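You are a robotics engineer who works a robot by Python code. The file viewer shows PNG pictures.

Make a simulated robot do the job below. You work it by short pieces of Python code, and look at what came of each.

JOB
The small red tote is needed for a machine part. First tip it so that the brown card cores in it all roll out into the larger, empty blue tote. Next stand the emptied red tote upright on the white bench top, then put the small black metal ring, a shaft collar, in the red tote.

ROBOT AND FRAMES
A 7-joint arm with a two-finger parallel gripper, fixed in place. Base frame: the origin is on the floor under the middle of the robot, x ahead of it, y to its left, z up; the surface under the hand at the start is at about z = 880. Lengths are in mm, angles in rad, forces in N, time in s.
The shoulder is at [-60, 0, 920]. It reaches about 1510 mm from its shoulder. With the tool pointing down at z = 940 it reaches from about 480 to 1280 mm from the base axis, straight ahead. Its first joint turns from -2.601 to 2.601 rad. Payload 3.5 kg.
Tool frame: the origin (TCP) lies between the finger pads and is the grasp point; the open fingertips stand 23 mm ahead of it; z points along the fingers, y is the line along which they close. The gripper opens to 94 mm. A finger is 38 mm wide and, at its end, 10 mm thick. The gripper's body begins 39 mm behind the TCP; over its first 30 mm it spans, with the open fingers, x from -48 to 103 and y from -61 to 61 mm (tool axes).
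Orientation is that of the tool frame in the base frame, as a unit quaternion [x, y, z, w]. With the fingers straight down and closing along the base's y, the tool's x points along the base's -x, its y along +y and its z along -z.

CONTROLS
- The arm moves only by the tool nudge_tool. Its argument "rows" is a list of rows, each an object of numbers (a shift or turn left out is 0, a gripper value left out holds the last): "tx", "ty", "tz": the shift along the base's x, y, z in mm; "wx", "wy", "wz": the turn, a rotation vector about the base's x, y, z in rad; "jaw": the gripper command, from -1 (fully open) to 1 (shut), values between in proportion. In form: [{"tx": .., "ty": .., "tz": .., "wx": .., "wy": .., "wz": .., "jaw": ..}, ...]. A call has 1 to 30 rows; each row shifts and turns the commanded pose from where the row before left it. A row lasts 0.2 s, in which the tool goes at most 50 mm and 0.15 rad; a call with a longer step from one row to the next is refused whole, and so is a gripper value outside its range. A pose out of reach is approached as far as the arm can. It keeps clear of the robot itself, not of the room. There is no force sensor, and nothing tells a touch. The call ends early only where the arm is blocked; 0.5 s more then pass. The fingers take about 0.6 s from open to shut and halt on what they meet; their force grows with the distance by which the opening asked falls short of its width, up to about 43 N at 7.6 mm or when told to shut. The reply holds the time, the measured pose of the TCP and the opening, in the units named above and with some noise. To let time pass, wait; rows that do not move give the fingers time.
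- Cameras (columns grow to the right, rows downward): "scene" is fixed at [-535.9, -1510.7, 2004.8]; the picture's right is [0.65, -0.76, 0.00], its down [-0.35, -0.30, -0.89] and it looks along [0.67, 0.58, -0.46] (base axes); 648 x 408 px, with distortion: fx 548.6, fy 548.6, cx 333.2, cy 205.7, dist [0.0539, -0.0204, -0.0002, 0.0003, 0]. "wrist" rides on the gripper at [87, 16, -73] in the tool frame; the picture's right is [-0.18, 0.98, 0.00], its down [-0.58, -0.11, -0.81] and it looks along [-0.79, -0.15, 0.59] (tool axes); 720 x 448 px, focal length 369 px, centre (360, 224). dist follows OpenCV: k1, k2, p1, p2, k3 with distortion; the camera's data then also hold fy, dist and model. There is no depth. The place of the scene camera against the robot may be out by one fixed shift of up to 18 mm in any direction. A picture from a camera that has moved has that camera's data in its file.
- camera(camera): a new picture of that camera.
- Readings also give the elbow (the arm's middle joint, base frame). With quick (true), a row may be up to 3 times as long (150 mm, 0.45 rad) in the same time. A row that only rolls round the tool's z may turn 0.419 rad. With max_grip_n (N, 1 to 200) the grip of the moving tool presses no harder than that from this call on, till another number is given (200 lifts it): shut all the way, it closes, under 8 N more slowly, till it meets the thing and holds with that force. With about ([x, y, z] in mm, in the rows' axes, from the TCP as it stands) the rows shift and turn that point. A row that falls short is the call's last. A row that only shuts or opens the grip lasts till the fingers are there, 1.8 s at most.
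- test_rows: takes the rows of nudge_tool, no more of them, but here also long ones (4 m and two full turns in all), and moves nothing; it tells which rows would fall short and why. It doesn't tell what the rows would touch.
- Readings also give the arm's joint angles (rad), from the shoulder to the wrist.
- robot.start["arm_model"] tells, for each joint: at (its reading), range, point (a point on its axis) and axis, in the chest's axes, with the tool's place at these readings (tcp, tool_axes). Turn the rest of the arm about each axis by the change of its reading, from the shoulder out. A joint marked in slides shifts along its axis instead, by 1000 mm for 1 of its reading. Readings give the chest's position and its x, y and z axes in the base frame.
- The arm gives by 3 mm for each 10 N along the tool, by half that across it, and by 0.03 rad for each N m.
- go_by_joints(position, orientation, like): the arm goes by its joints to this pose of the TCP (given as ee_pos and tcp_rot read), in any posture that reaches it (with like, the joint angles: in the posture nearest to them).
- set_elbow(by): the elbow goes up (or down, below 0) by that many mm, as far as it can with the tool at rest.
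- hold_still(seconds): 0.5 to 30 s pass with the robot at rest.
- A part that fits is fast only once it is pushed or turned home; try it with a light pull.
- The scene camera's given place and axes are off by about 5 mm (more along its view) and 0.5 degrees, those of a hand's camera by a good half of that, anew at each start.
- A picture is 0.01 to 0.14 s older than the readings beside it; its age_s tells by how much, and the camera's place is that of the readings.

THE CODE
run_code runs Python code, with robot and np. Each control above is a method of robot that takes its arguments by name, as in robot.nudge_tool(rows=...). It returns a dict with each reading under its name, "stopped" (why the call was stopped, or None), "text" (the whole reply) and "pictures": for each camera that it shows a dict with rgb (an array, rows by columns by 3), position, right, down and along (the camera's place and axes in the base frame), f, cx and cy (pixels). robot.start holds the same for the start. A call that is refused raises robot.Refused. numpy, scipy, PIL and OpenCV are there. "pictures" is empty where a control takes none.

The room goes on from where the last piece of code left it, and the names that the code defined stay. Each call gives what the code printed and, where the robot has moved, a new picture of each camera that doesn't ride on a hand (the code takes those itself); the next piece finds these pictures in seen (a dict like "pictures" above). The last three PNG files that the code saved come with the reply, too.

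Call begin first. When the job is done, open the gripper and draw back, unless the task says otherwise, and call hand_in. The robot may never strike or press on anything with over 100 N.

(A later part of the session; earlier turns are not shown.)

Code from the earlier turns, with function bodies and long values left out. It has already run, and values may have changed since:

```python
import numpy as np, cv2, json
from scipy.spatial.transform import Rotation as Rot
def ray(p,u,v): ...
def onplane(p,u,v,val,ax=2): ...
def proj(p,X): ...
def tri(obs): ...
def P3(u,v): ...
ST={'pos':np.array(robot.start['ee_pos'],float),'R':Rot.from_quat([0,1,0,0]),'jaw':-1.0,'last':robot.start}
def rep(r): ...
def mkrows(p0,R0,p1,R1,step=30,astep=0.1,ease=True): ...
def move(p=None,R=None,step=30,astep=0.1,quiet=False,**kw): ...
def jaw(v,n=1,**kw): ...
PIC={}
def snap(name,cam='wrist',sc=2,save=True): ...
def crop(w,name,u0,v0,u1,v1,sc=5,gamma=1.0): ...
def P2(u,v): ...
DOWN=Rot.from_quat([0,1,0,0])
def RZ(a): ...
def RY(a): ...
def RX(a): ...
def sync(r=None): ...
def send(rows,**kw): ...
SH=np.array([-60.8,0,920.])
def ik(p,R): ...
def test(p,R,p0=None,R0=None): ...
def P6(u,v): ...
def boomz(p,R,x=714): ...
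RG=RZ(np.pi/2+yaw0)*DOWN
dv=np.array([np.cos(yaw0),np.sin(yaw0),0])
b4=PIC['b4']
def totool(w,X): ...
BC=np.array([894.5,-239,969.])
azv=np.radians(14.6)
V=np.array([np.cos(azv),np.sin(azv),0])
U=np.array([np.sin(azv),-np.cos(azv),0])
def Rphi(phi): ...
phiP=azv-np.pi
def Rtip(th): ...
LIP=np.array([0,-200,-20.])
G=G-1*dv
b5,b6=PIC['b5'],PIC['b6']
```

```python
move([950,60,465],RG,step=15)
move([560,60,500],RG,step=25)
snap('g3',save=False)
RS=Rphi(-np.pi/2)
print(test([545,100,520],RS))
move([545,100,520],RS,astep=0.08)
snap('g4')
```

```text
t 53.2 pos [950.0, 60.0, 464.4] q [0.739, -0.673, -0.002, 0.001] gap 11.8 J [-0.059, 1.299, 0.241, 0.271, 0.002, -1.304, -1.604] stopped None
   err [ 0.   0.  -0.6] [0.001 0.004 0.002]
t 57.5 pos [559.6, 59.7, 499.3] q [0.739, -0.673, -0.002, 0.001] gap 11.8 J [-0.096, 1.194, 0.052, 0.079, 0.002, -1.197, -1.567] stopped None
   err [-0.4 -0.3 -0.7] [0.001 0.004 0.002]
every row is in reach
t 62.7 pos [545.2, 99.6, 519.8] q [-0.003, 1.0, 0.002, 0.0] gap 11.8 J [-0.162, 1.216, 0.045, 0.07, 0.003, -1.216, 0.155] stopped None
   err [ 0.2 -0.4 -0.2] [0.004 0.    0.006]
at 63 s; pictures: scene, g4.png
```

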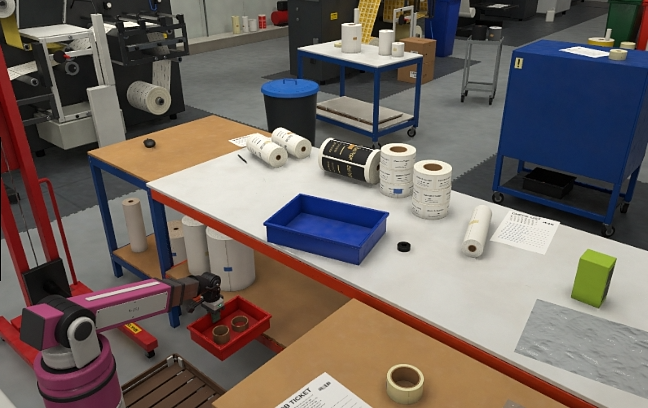

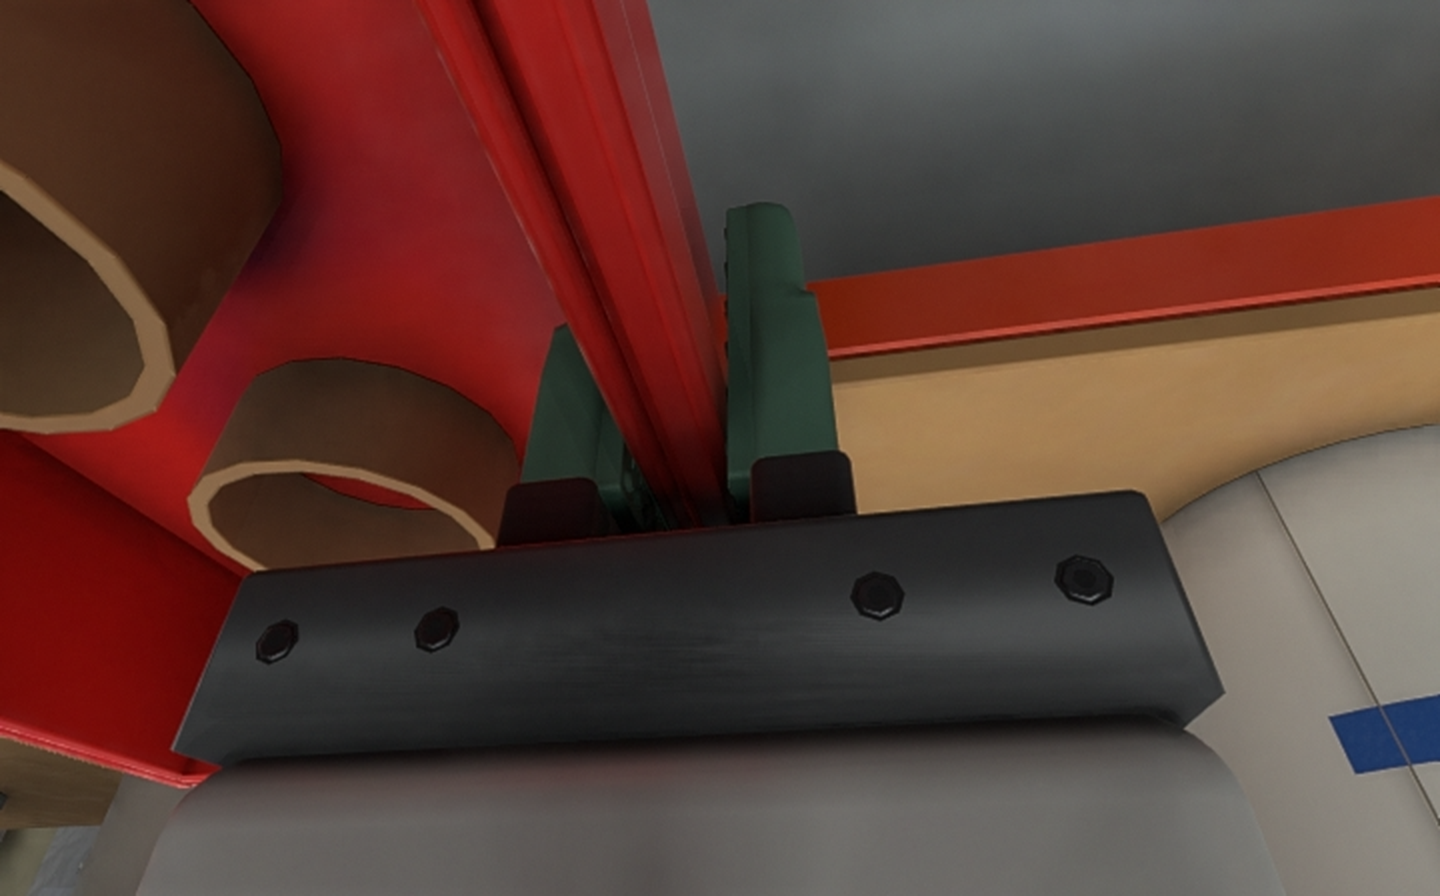

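```python
def boxpts(lo,hi,st=10):
    ax=[np.linspace(l,h,max(2,int((h-l)/st)+1)) for l,h in zip(lo,hi)]
    g=np.stack(np.meshgrid(*ax,indexing='ij'),-1).reshape(-1,3)
    m=np.any(np.isclose(g,lo)|np.isclose(g,hi),1);return g[m]
TOTE=np.r_[boxpts([-130,-200,-19],[130,-2,49]),boxpts([-138,-208,-19],[138,6,-7])]
HAND=np.r_[boxpts([-48,-61,-100],[108,61,-39]),boxpts([-50,-50,-222],[50,50,-100])]
def dbox(P,c,A,h):
    q=np.abs((P-c)@A)-h
    return np.linalg.norm(np.maximum(q,0),axis=1)+np.minimum(q.max(1),0)
AB=np.c_[V,U,[0,0,1]];I3=np.eye(3)
OBS={'bench':[(np.array([1160,-400,840.]),I3,np.array([448,1170,40.]))],
 'blue':[(np.r_[BC[:2],925]+s*139*V,AB,np.array([7,206,45.])) for s in(-1,1)]+[(np.r_[BC[:2],925]+s*200*U,AB,np.array([145,7,45.])) for s in(-1,1)]+[(np.r_[BC[:2],882],AB,np.array([140,200,3.]))],
 'rolls':[(np.array([1420,-100,1000.]),I3,np.array([170,900,130.]))]}
def clear(p,R,tote=True):
    q,W=ik(p,R);b=(W-SH)/q[2];a=np.cross(b,[0,0,1]);a/=np.linalg.norm(a);u=np.cross(a,b);A=np.c_[b,a,u]
    bm=np.r_[boxpts([100,-50,-62],[450,50,62],20),boxpts([450,-42,-52],[max(460,q[2]-100),42,52],15)]@A.T+SH
    T=R.apply(TOTE)+p;H=R.apply(HAND)+p
    out={}
    for n,bs in OBS.items():
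        for m,P in(('tote',T),('hand',H),('boom',bm)):
            if m=='tote' and not tote: continue
            out[m+'-'+n]=min(dbox(P,*B).min() for B in bs)
    if tote: out['tote-boom']=min(dbox(T,SH+b*225,A,np.array([225,50,62])).min(),dbox(T,SH+b*(q[2]-100)/2,A,np.array([(q[2]-100)/2,42,52])).min())
    return out,q
def chk(way,tote=True,p0=None,R0=None):
    p0=ST['pos'] if p0 is None else np.array(p0,float);R0=ST['R'] if R0 is None else R0
    rows=[]
    for p,R in way:
        p=np.array(p,float);w=(R*R0.inv()).as_rotvec();mn={};qs=[]
        for s in np.linspace(0,1,9):
            o,q=clear(p0+s*(p-p0),Rot.from_rotvec(w*s)*R0,tote);qs.append(q)
            for k,v in o.items(): mn[k]=min(mn.get(k,1e9),v)
        print(p,{k:int(v) for k,v in mn.items() if v<70},'q5,6,7 end',qs[-1][3:],'q6min %.2f'%min(q[4] for q in qs))
        d=p-p0;rows.append(dict(tx=d[0],ty=d[1],tz=d[2],wx=w[0],wy=w[1],wz=w[2]));p0,R0=p,R
    return rows
RL=RY(-0.12)*RS
way=[([530,200,700],RS),([530,220,975],RL),([720,240,1020],RL),([950,240,1065],RS)]
rows=chk(way);print(robot.test_rows(rows=rows)['text'])
```

```text
[530. 200. 700.] {} q5,6,7 end [-0.    -1.494  0.326] q6min -1.49
[530. 220. 975.] {'tote-bench': 44, 'tote-boom': 44} q5,6,7 end [-0.044 -1.812  0.355] q6min -1.81
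[ 720.  240. 1020.] {'tote-boom': 44} q5,6,7 end [-0.037 -1.784  0.296] q6min -1.81
[ 950.  240. 1065.] {'tote-blue': 54, 'tote-boom': 50} q5,6,7 end [ 0.    -1.867  0.233] q6min -1.87
every row is in reach
at 63 s; pictures: scene
```

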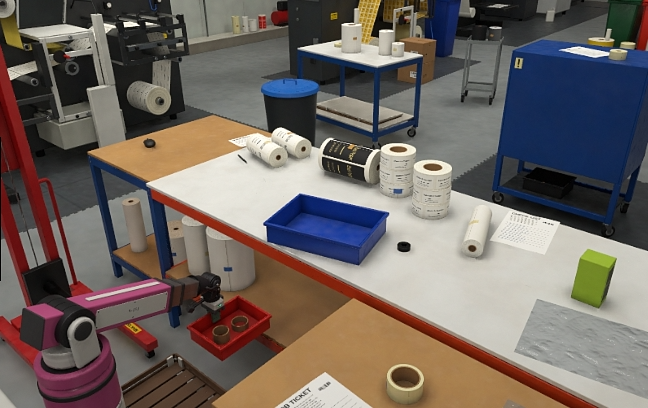

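```python
for p,R in way: move(p,R,step=25,astep=0.06)
snap('g5')
s=snap('s5','scene',save=False);crop(s,'s5c',180,90,440,290,5)
```

```text
t 65.6 pos [530.2, 200.2, 700.1] q [-0.003, 1.0, 0.001, 0.0] gap 11.8 J [-0.326, 1.496, 0.031, 0.054, 0.003, -1.496, 0.319] stopped None
   err [0.2 0.2 0.1] [0.002 0.    0.006]
t 69.1 pos [531.2, 221.1, 976.4] q [-0.004, 0.998, 0.001, 0.059] gap 11.8 J [-0.367, 1.927, 0.045, 0.066, -0.04, -1.815, 0.349] stopped None
   err [1.2 1.1 1.4] [0.002 0.002 0.008]
t 71.6 pos [719.8, 239.4, 1020.9] q [-0.004, 0.998, 0.001, 0.059] gap 11.8 J [-0.304, 1.901, 0.141, 0.161, -0.033, -1.785, 0.288] stopped None
   err [-0.2 -0.6  0.9] [0.002 0.002 0.008]
t 75.3 pos [950.5, 240.0, 1065.6] q [-0.002, 1.0, 0.0, 0.001] gap 11.8 J [-0.232, 1.869, 0.264, 0.283, 0.0, -1.868, 0.227] stopped None
   err [0.5 0.  0.6] [ 0.    -0.002  0.004]
at 75 s; pictures: scene, g5.png, s5c.png
```

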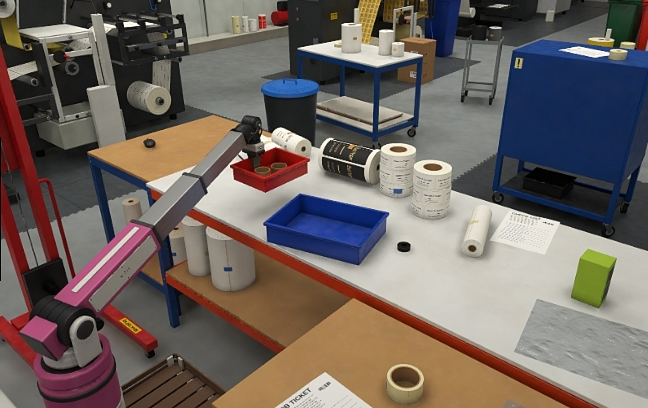

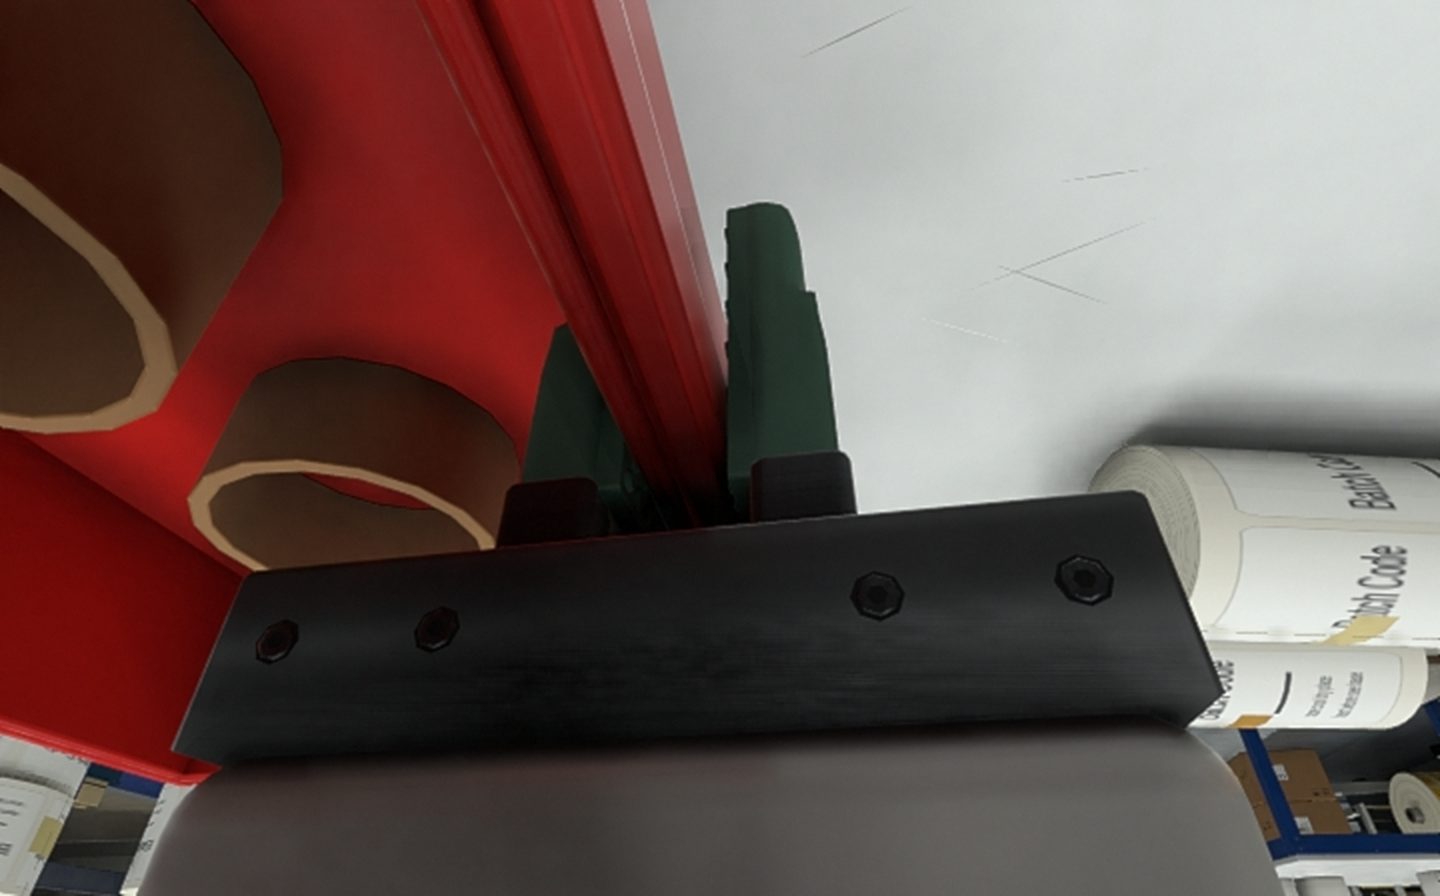

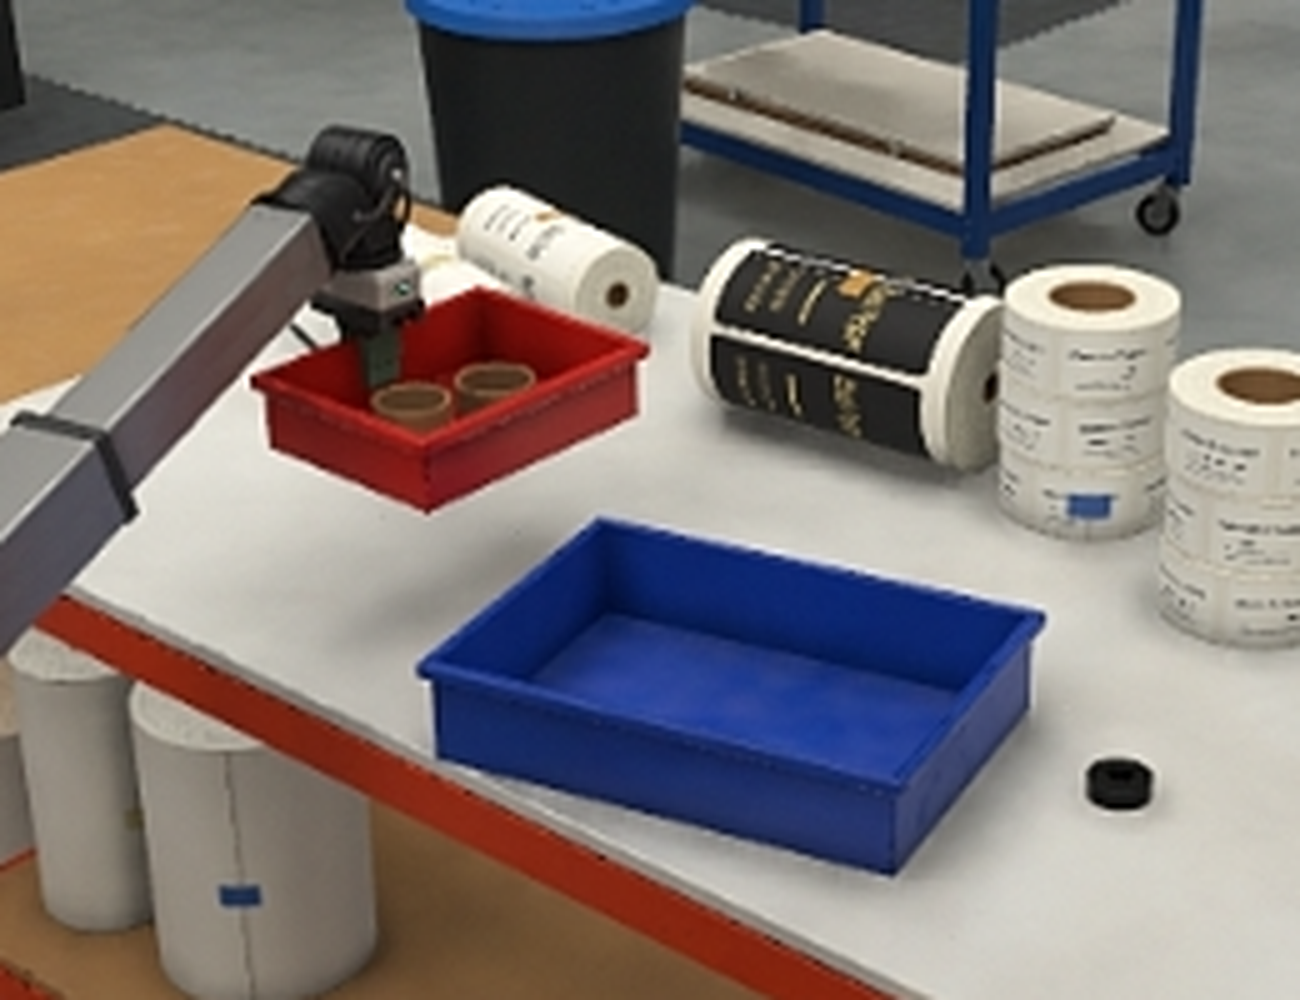

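```python
LIP=np.array([0,-197,-19.])
TH=[0,20,40,60,80,90,100,110,120,130,140]
LV=[-40,-30,-15,0,10,15,20,20,20,20,20]
LZ=[1072,1062,1042,1012,978,962,950,943,945,965,1005]
def pour(th):
    R=Rtip(np.radians(th));lp=np.r_[BC[:2],np.interp(th,TH,LZ)]+np.interp(th,TH,LV)*V
    return lp-R.apply(LIP),R
way=[([1010,0,1062],Rphi(np.radians(-125)))]+[pour(t) for t in TH]
rows=chk(way);print(robot.test_rows(rows=rows)['text'])
```

```text
[1010.    0. 1062.] {'tote-blue': 43, 'tote-boom': 38} q5,6,7 end [ 0.    -1.856  0.611] q6min -1.87
[1046.43  -199.425 1053.   ] {'tote-blue': 34, 'tote-boom': 27} q5,6,7 end [-0.    -1.836  1.138] q6min -1.86
[1050.899 -198.261 1111.524] {'tote-blue': 34, 'tote-boom': 31} q5,6,7 end [ 0.151 -1.572  1.141] q6min -1.84
[1037.841 -201.663 1154.074] {'tote-blue': 65} q5,6,7 end [ 0.315 -1.29   1.099] q6min -1.57
[1005.743 -210.023 1173.107] {'tote-blue': 61} q5,6,7 end [ 0.535 -0.998  0.983] q6min -1.29
[ 955.388 -223.14  1168.708] {'tote-blue': 53} q5,6,7 end [ 0.898 -0.728  0.71 ] q6min -1.00
[ 927.402 -230.43  1159.   ] {'tote-blue': 49} q5,6,7 end [ 1.182 -0.63   0.469] q6min -0.73
[ 898.857 -237.865 1147.306] {'tote-bench': 59, 'tote-blue': 44} q5,6,7 end [ 1.54  -0.584  0.153] q6min -0.63
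[ 865.93  -246.442 1134.618] {'tote-bench': 52, 'tote-blue': 44, 'hand-blue': 65} q5,6,7 end [ 1.914 -0.61  -0.176] q6min -0.61
[ 834.458 -254.64  1125.107] {'tote-bench': 52, 'tote-blue': 47, 'hand-blue': 42} q5,6,7 end [ 2.229 -0.696 -0.442] q6min -0.70
[ 805.399 -262.209 1128.124] {'tote-bench': 55, 'tote-blue': 50, 'hand-blue': 36} q5,6,7 end [ 2.462 -0.809 -0.62 ] q6min -0.81
[ 779.635 -268.92  1146.184] {'hand-bench': 67, 'tote-blue': 54, 'hand-blue': 36} q5,6,7 end [ 2.64  -0.924 -0.734] q6min -0.92
every row is in reach
at 75 s; pictures: scene
```

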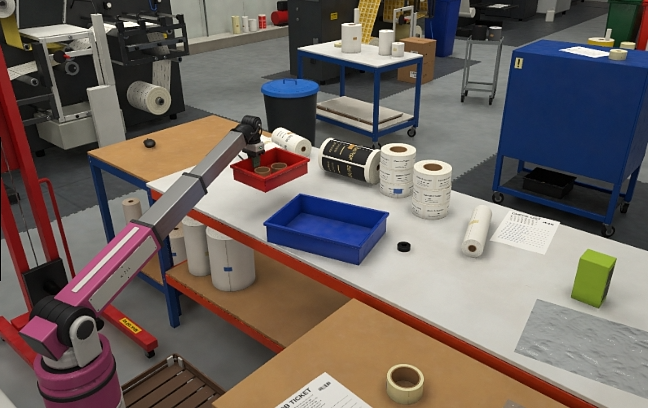

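```python
def path(poses,**kw):
    rows=[];p0,R0=ST['pos'],ST['R']
    for p,R in poses:
        d=np.array(p)-p0;w=(R*R0.inv()).as_rotvec()
        rows.append(dict(tx=float(d[0]),ty=float(d[1]),tz=float(d[2]),wx=float(w[0]),wy=float(w[1]),wz=float(w[2])));p0,R0=np.array(p),R
    r=send(rows,**kw);ST['pos']=p0.copy();ST['R']=R0;rep(r)
    print('   err',np.array(r['ee_pos'])-p0,(Rot.from_quat(r['tcp_rot'])*R0.inv()).as_rotvec())
move(*way[0],step=22,astep=0.06)
move(*pour(8),step=22,astep=0.06)
s=snap('s6','scene',save=False);crop(s,'s6c',200,100,460,300,4)
path([pour(t) for t in np.arange(10,60.1,2)])
s=snap('s7','scene',save=False);crop(s,'s7c',200,100,460,300,4)
snap('g6')
```

```text
t 78.7 pos [1009.1, -1.1, 1063.2] q [0.298, 0.955, 0.0, 0.001] gap 11.8 J [0.002, 1.859, 0.279, 0.297, 0.0, -1.859, 0.604] stopped None
   err [-0.9 -1.1  1.2] [-0.001 -0.002  0.006]
t 83.0 pos [1050.1, -198.7, 1078.3] q [0.608, 0.791, 0.055, 0.041] gap 11.8 J [0.187, 1.861, 0.298, 0.316, 0.063, -1.735, 1.138] stopped None
   err [-0.905 -0.466  1.698] [0.001 0.003 0.005]
t 89.3 pos [1006.8, -210.5, 1173.1] q [0.527, 0.687, 0.396, 0.306] gap 11.8 J [0.264, 1.913, 0.229, 0.244, 0.539, -1.002, 0.976] stopped None
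   err [ 1.057 -0.477 -0.007] [-0.003 -0.002  0.005]
at 89 s; pictures: scene, s6c.png, s7c.png, g6.png
```

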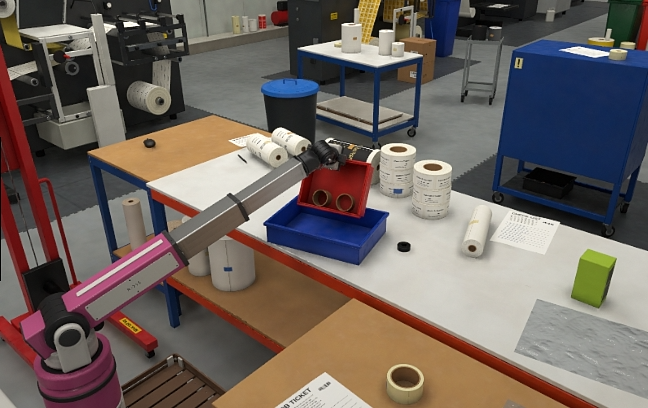

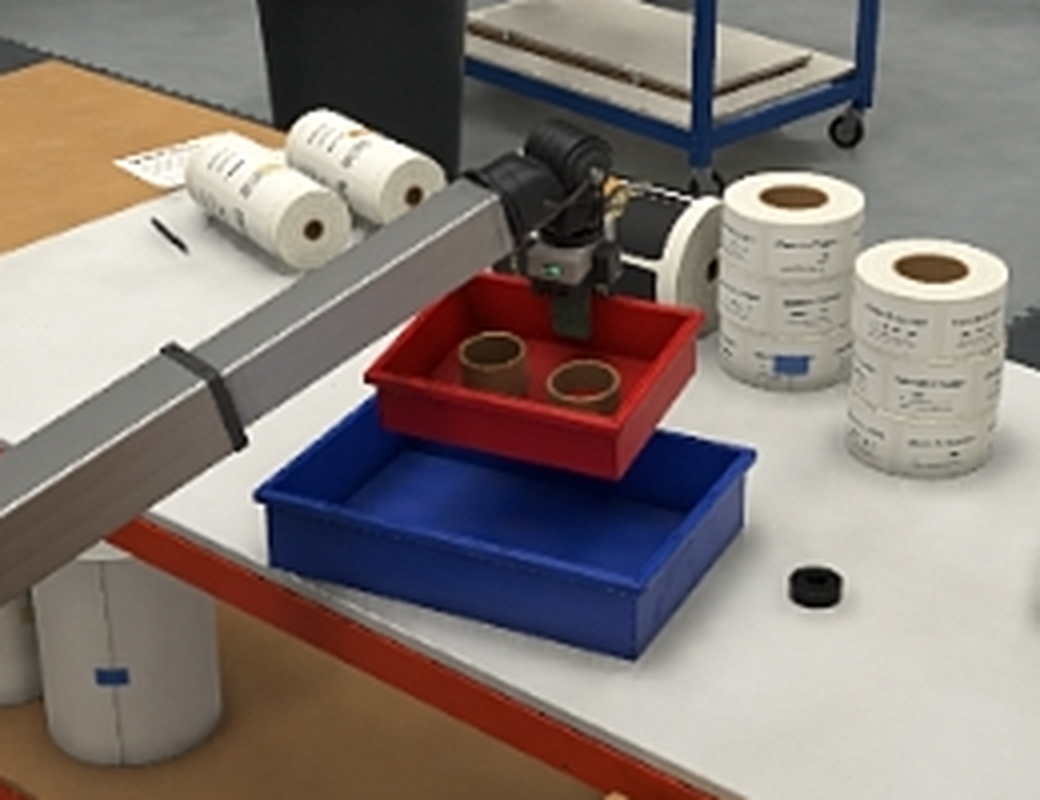

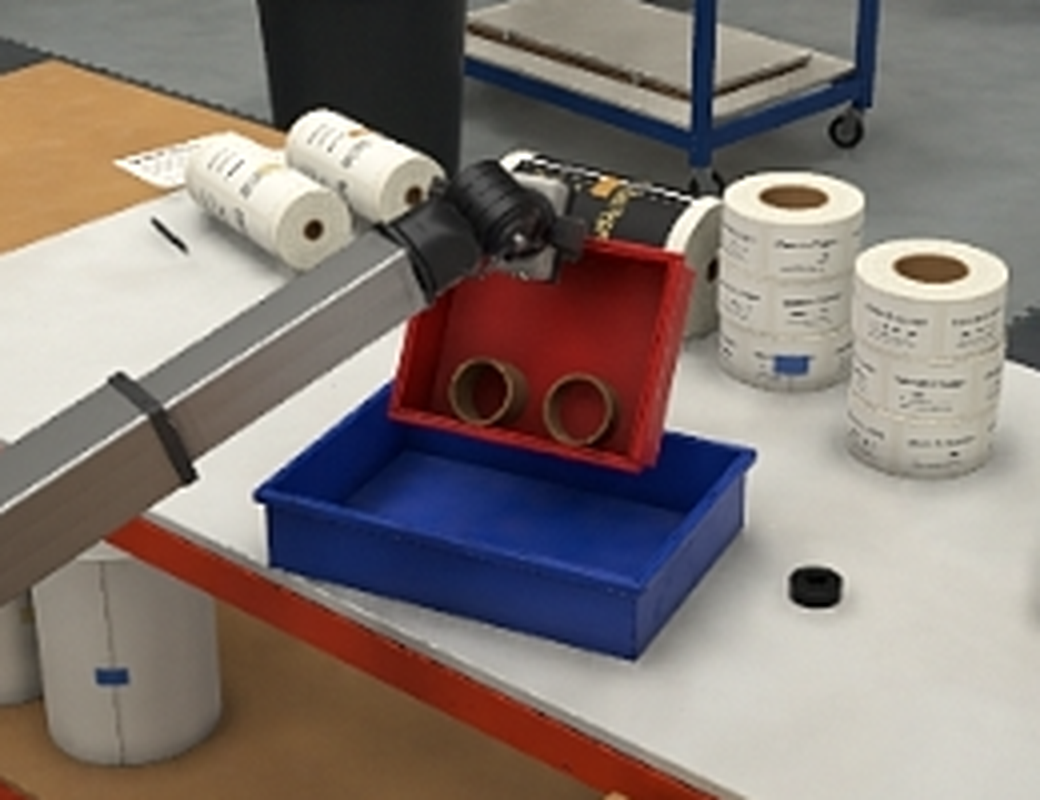

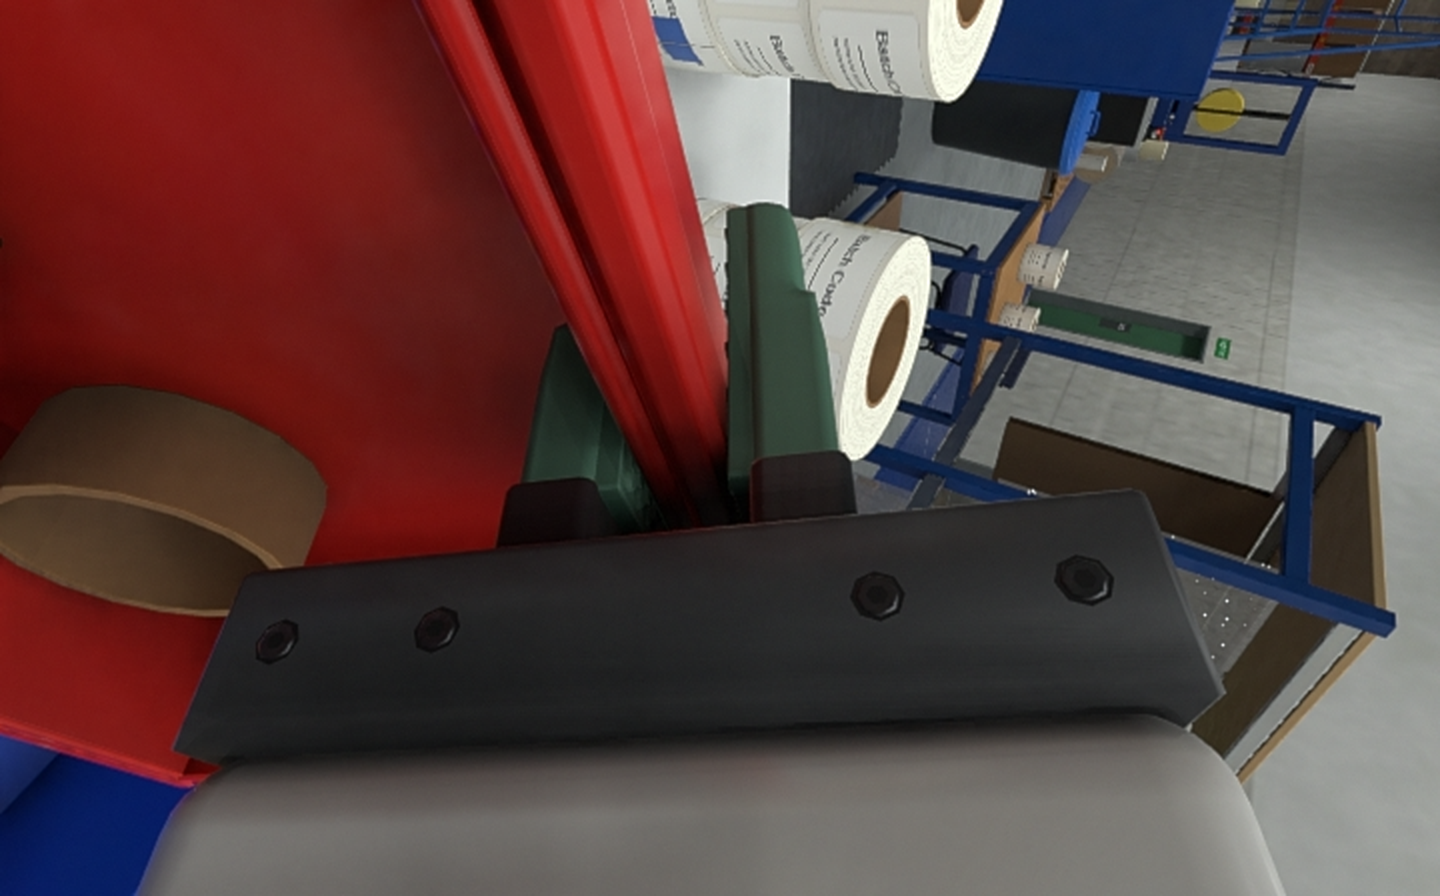

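```python
path([pour(t) for t in np.arange(62,100.1,2)])
s=snap('s8','scene',save=False);crop(s,'s8c',200,100,460,300,4)
path([pour(t) for t in np.arange(101,120.1,1)])
robot.hold_still(seconds=1.5)
s=snap('s9','scene',save=False);crop(s,'s9c',200,100,460,300,4)
snap('g7')
```

```text
t 93.6 pos [899.2, -238.2, 1147.1] q [0.389, 0.508, 0.607, 0.472] gap 11.8 J [0.34, 1.801, 0.155, 0.171, 1.555, -0.585, 0.134] stopped None
   err [ 0.343 -0.335 -0.206] [-0.005 -0.01   0.   ]
t 98.1 pos [834.0, -255.2, 1125.0] q [0.302, 0.394, 0.685, 0.533] gap 11.8 J [0.372, 1.717, 0.129, 0.145, 2.239, -0.7, -0.457] stopped None
   err [-0.458 -0.56  -0.107] [-0.004 -0.009 -0.003]
at 100 s; pictures: scene, s8c.png, s9c.png, g7.png
```

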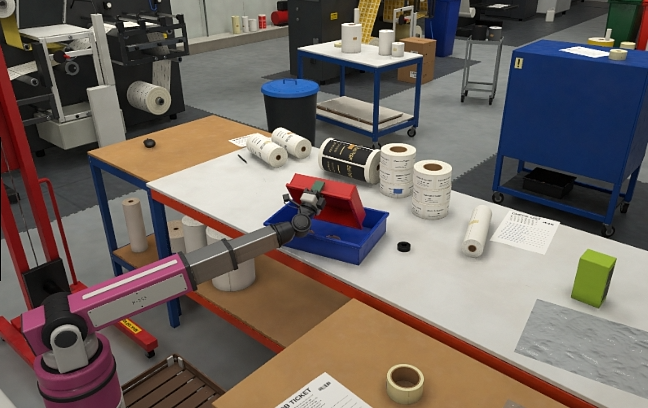

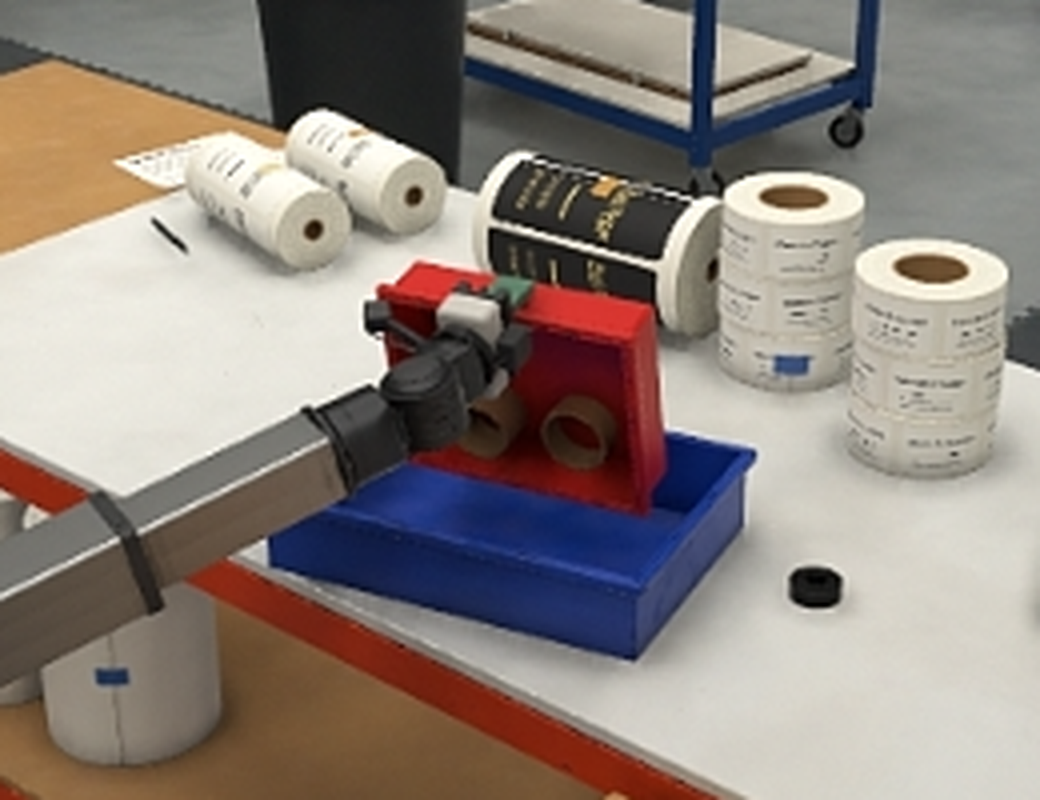

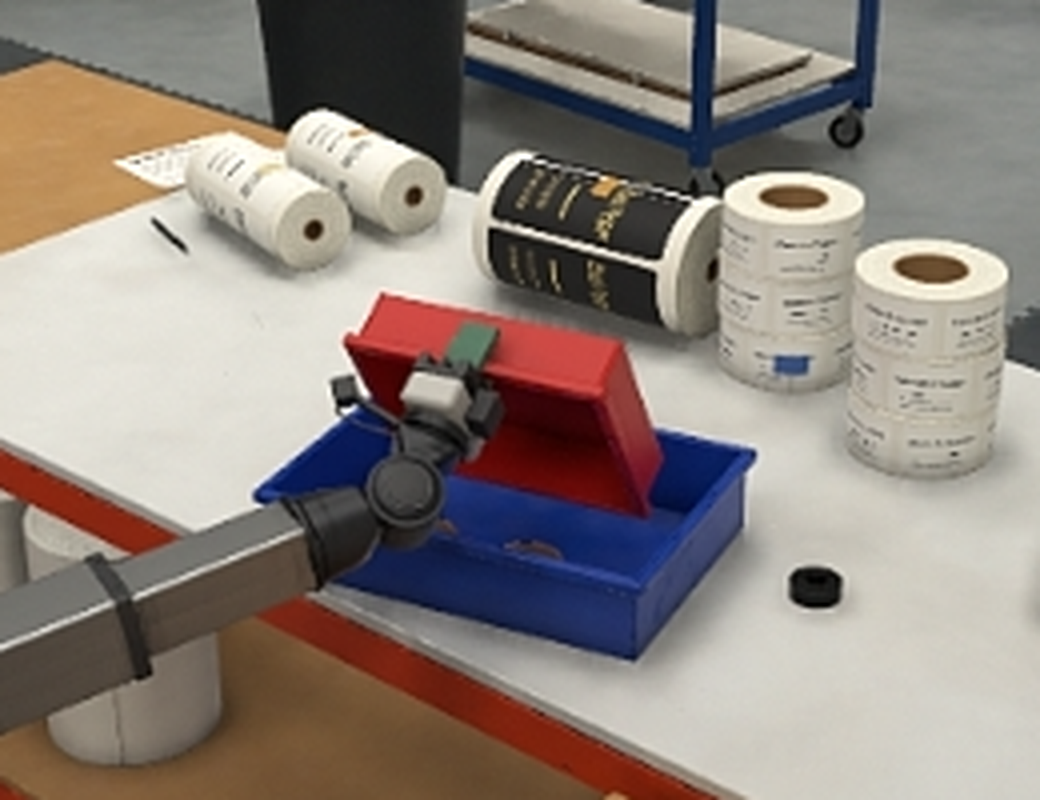

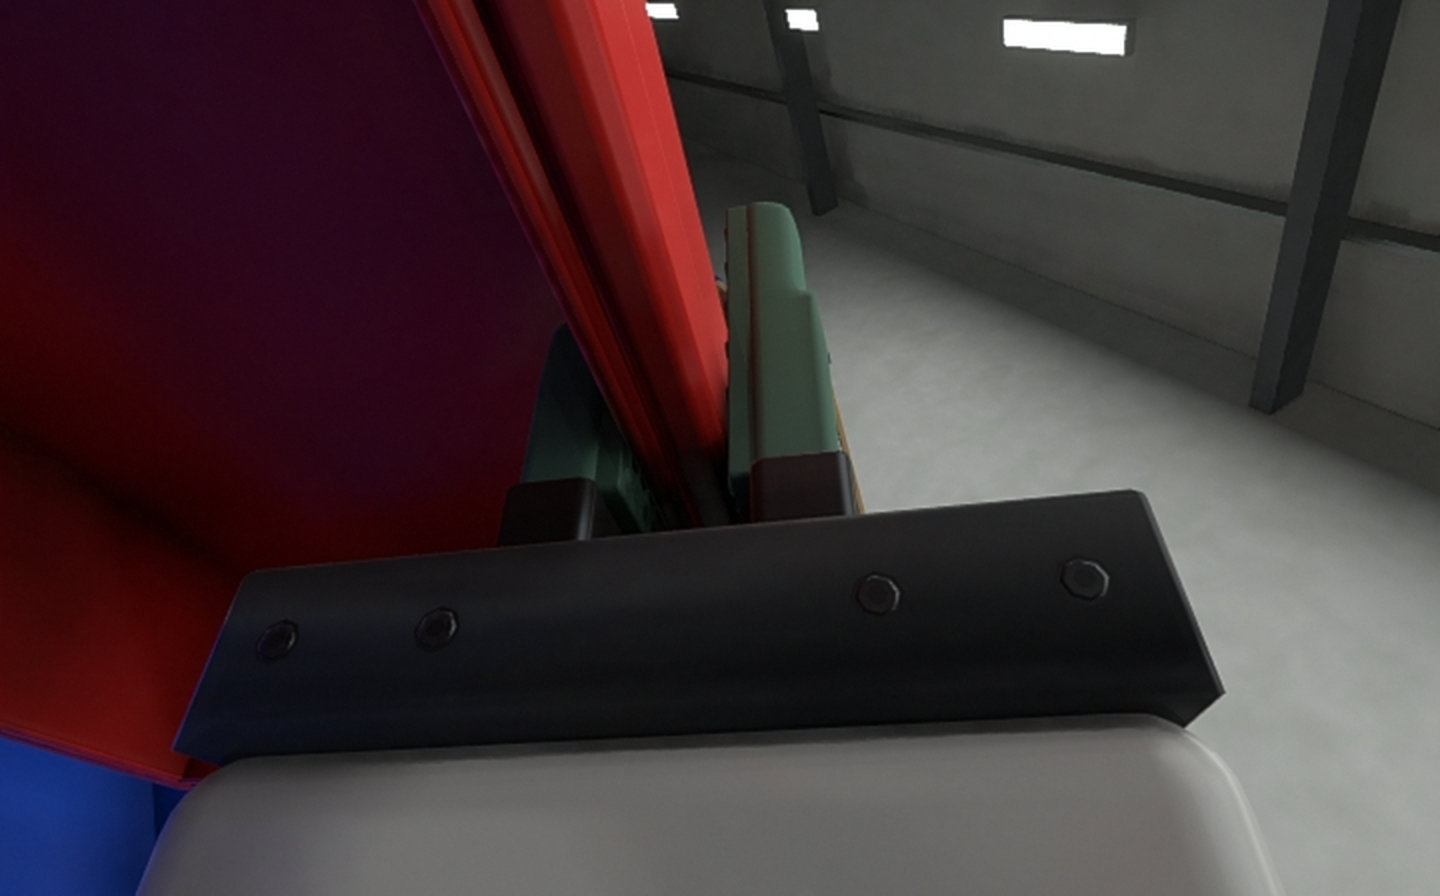

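```python
def pour_up(t,dz):
    p,R=pour(t);return p+[0,0,dz],R
path([pour_up(120,z) for z in (3,9,16,23,28,30)])
path([pour_up(t,np.interp(t,[8,60,120],[0,10,30])) for t in np.arange(116,7.9,-4)])
move(*way[0],step=25,astep=0.08)
move([940,300,1050],RS,step=25,astep=0.08)
s=snap('s10','scene',save=False);crop(s,'s10c',180,90,440,290,5)
w=snap('g8')
print('roll end',onplane(s,278,157.5,930),'pen',onplane(s,246.5,163,882))
print('roll base',onplane(PIC['g5'],*P2(1150,440),880),onplane(PIC['g5'],*P2(1430,440),880))
```

```text
t 101.2 pos [834.6, -255.2, 1154.8] q [0.302, 0.394, 0.685, 0.533] gap 11.8 J [0.372, 1.754, 0.133, 0.147, 2.203, -0.677, -0.412] stopped None
   err [ 0.142 -0.56  -0.307] [-0.004 -0.009 -0.003]
t 107.3 pos [1050.7, -199.8, 1075.5] q [0.608, 0.79, 0.06, 0.046] gap 11.8 J [0.187, 1.859, 0.3, 0.314, 0.066, -1.724, 1.141] stopped None
   err [-0.305 -1.566 -1.102] [ 0.003 -0.011  0.004]
t 110.9 pos [1011.8, -0.8, 1063.5] q [0.298, 0.955, 0.002, 0.001] gap 11.8 J [0.002, 1.857, 0.281, 0.295, 0.005, -1.857, 0.604] stopped None
   err [ 1.8 -0.8  1.5] [ 0.003 -0.003  0.006]
t 114.6 pos [941.3, 300.0, 1049.9] q [-0.002, 1.0, 0.004, 0.0] gap 11.8 J [-0.29, 1.854, 0.267, 0.279, 0.009, -1.85, 0.288] stopped None
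   err [ 1.3  0.  -0.1] [0.008 0.    0.004]
roll end [1272.578  431.19   930.   ] pen [1191.1    587.745  882.   ]
roll base [1247.456  439.719  880.   ] [1277.224  601.767  880.   ]
at 115 s; pictures: scene, s10c.png, g8.png
```

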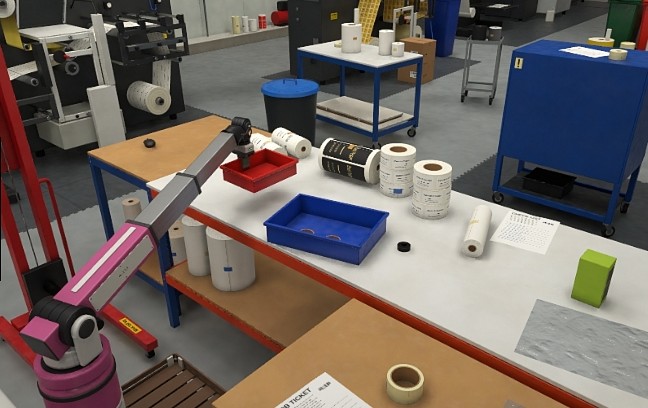

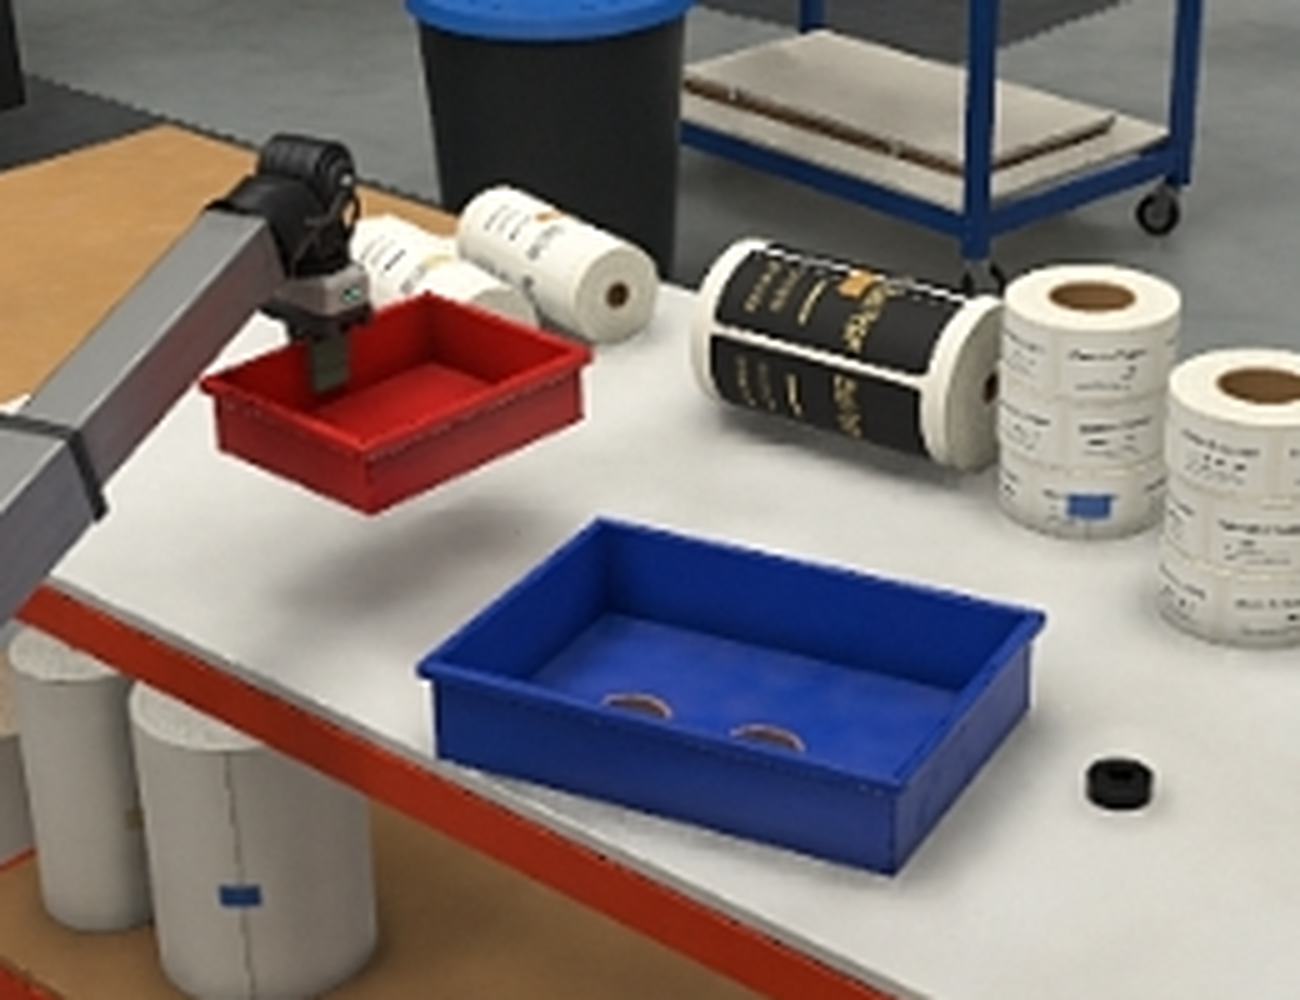

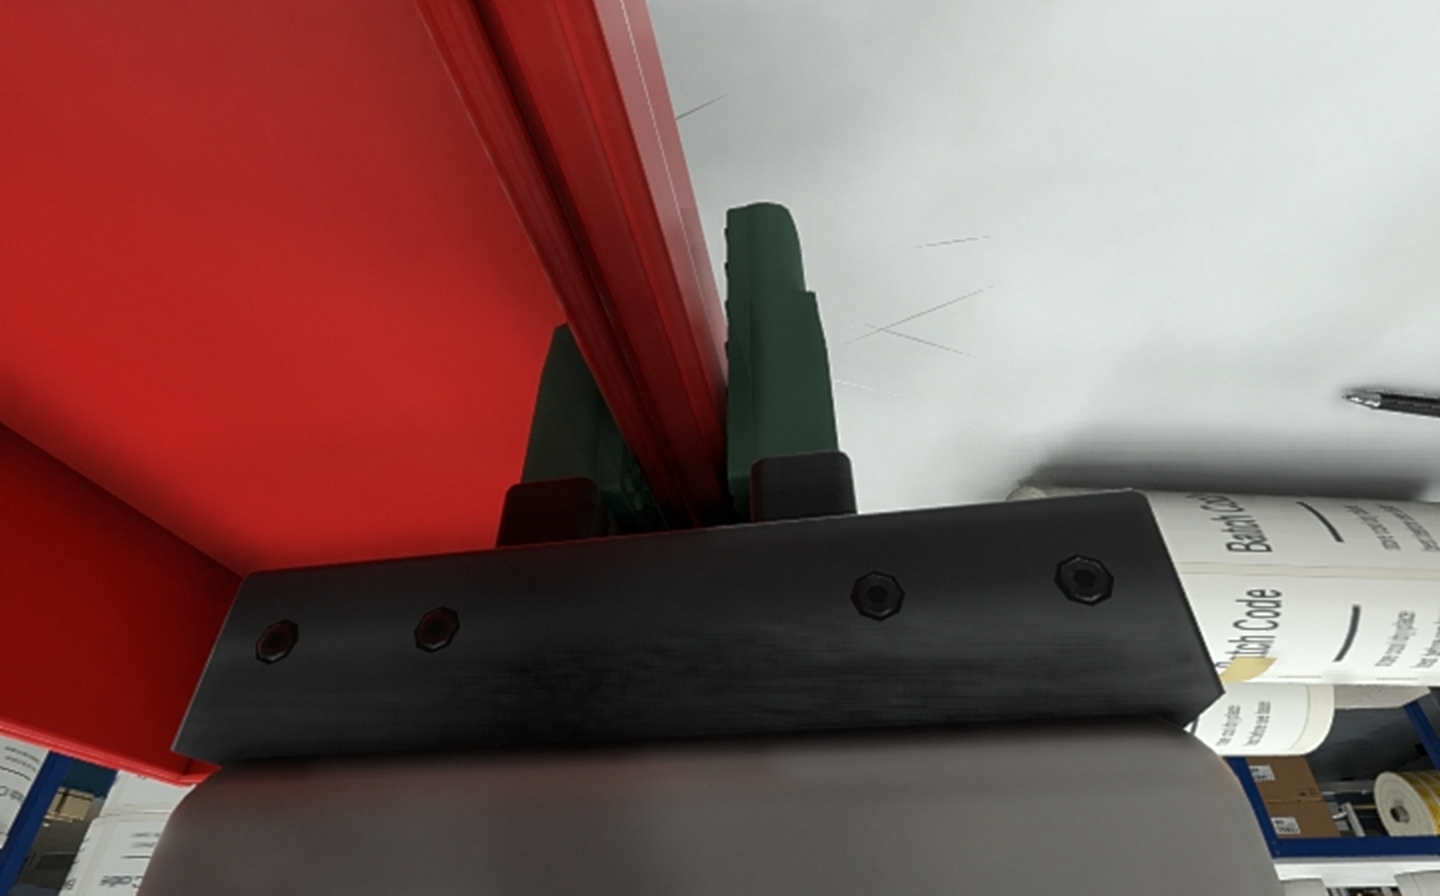

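```python
print(tri([(PIC['g5'],*P2(1015,271)),(PIC['g8'],*P2(881,329))]))
move([940,310,945],RS,step=18)
snap('g9')
s=snap('s11','scene',save=False);crop(s,'s11c',190,130,330,240,8)
```

```text
(array([1108.638,  347.024,  872.404]), [0.20188847145326058, 0.20188847145284333])
t 116.8 pos [939.8, 308.2, 946.3] q [-0.002, 1.0, 0.003, 0.001] gap 11.8 J [-0.298, 1.759, 0.257, 0.267, 0.007, -1.758, 0.295] stopped None
   err [-0.2 -1.8  1.3] [ 0.006 -0.002  0.004]
at 117 s; pictures: scene, g9.png, s11c.png
```

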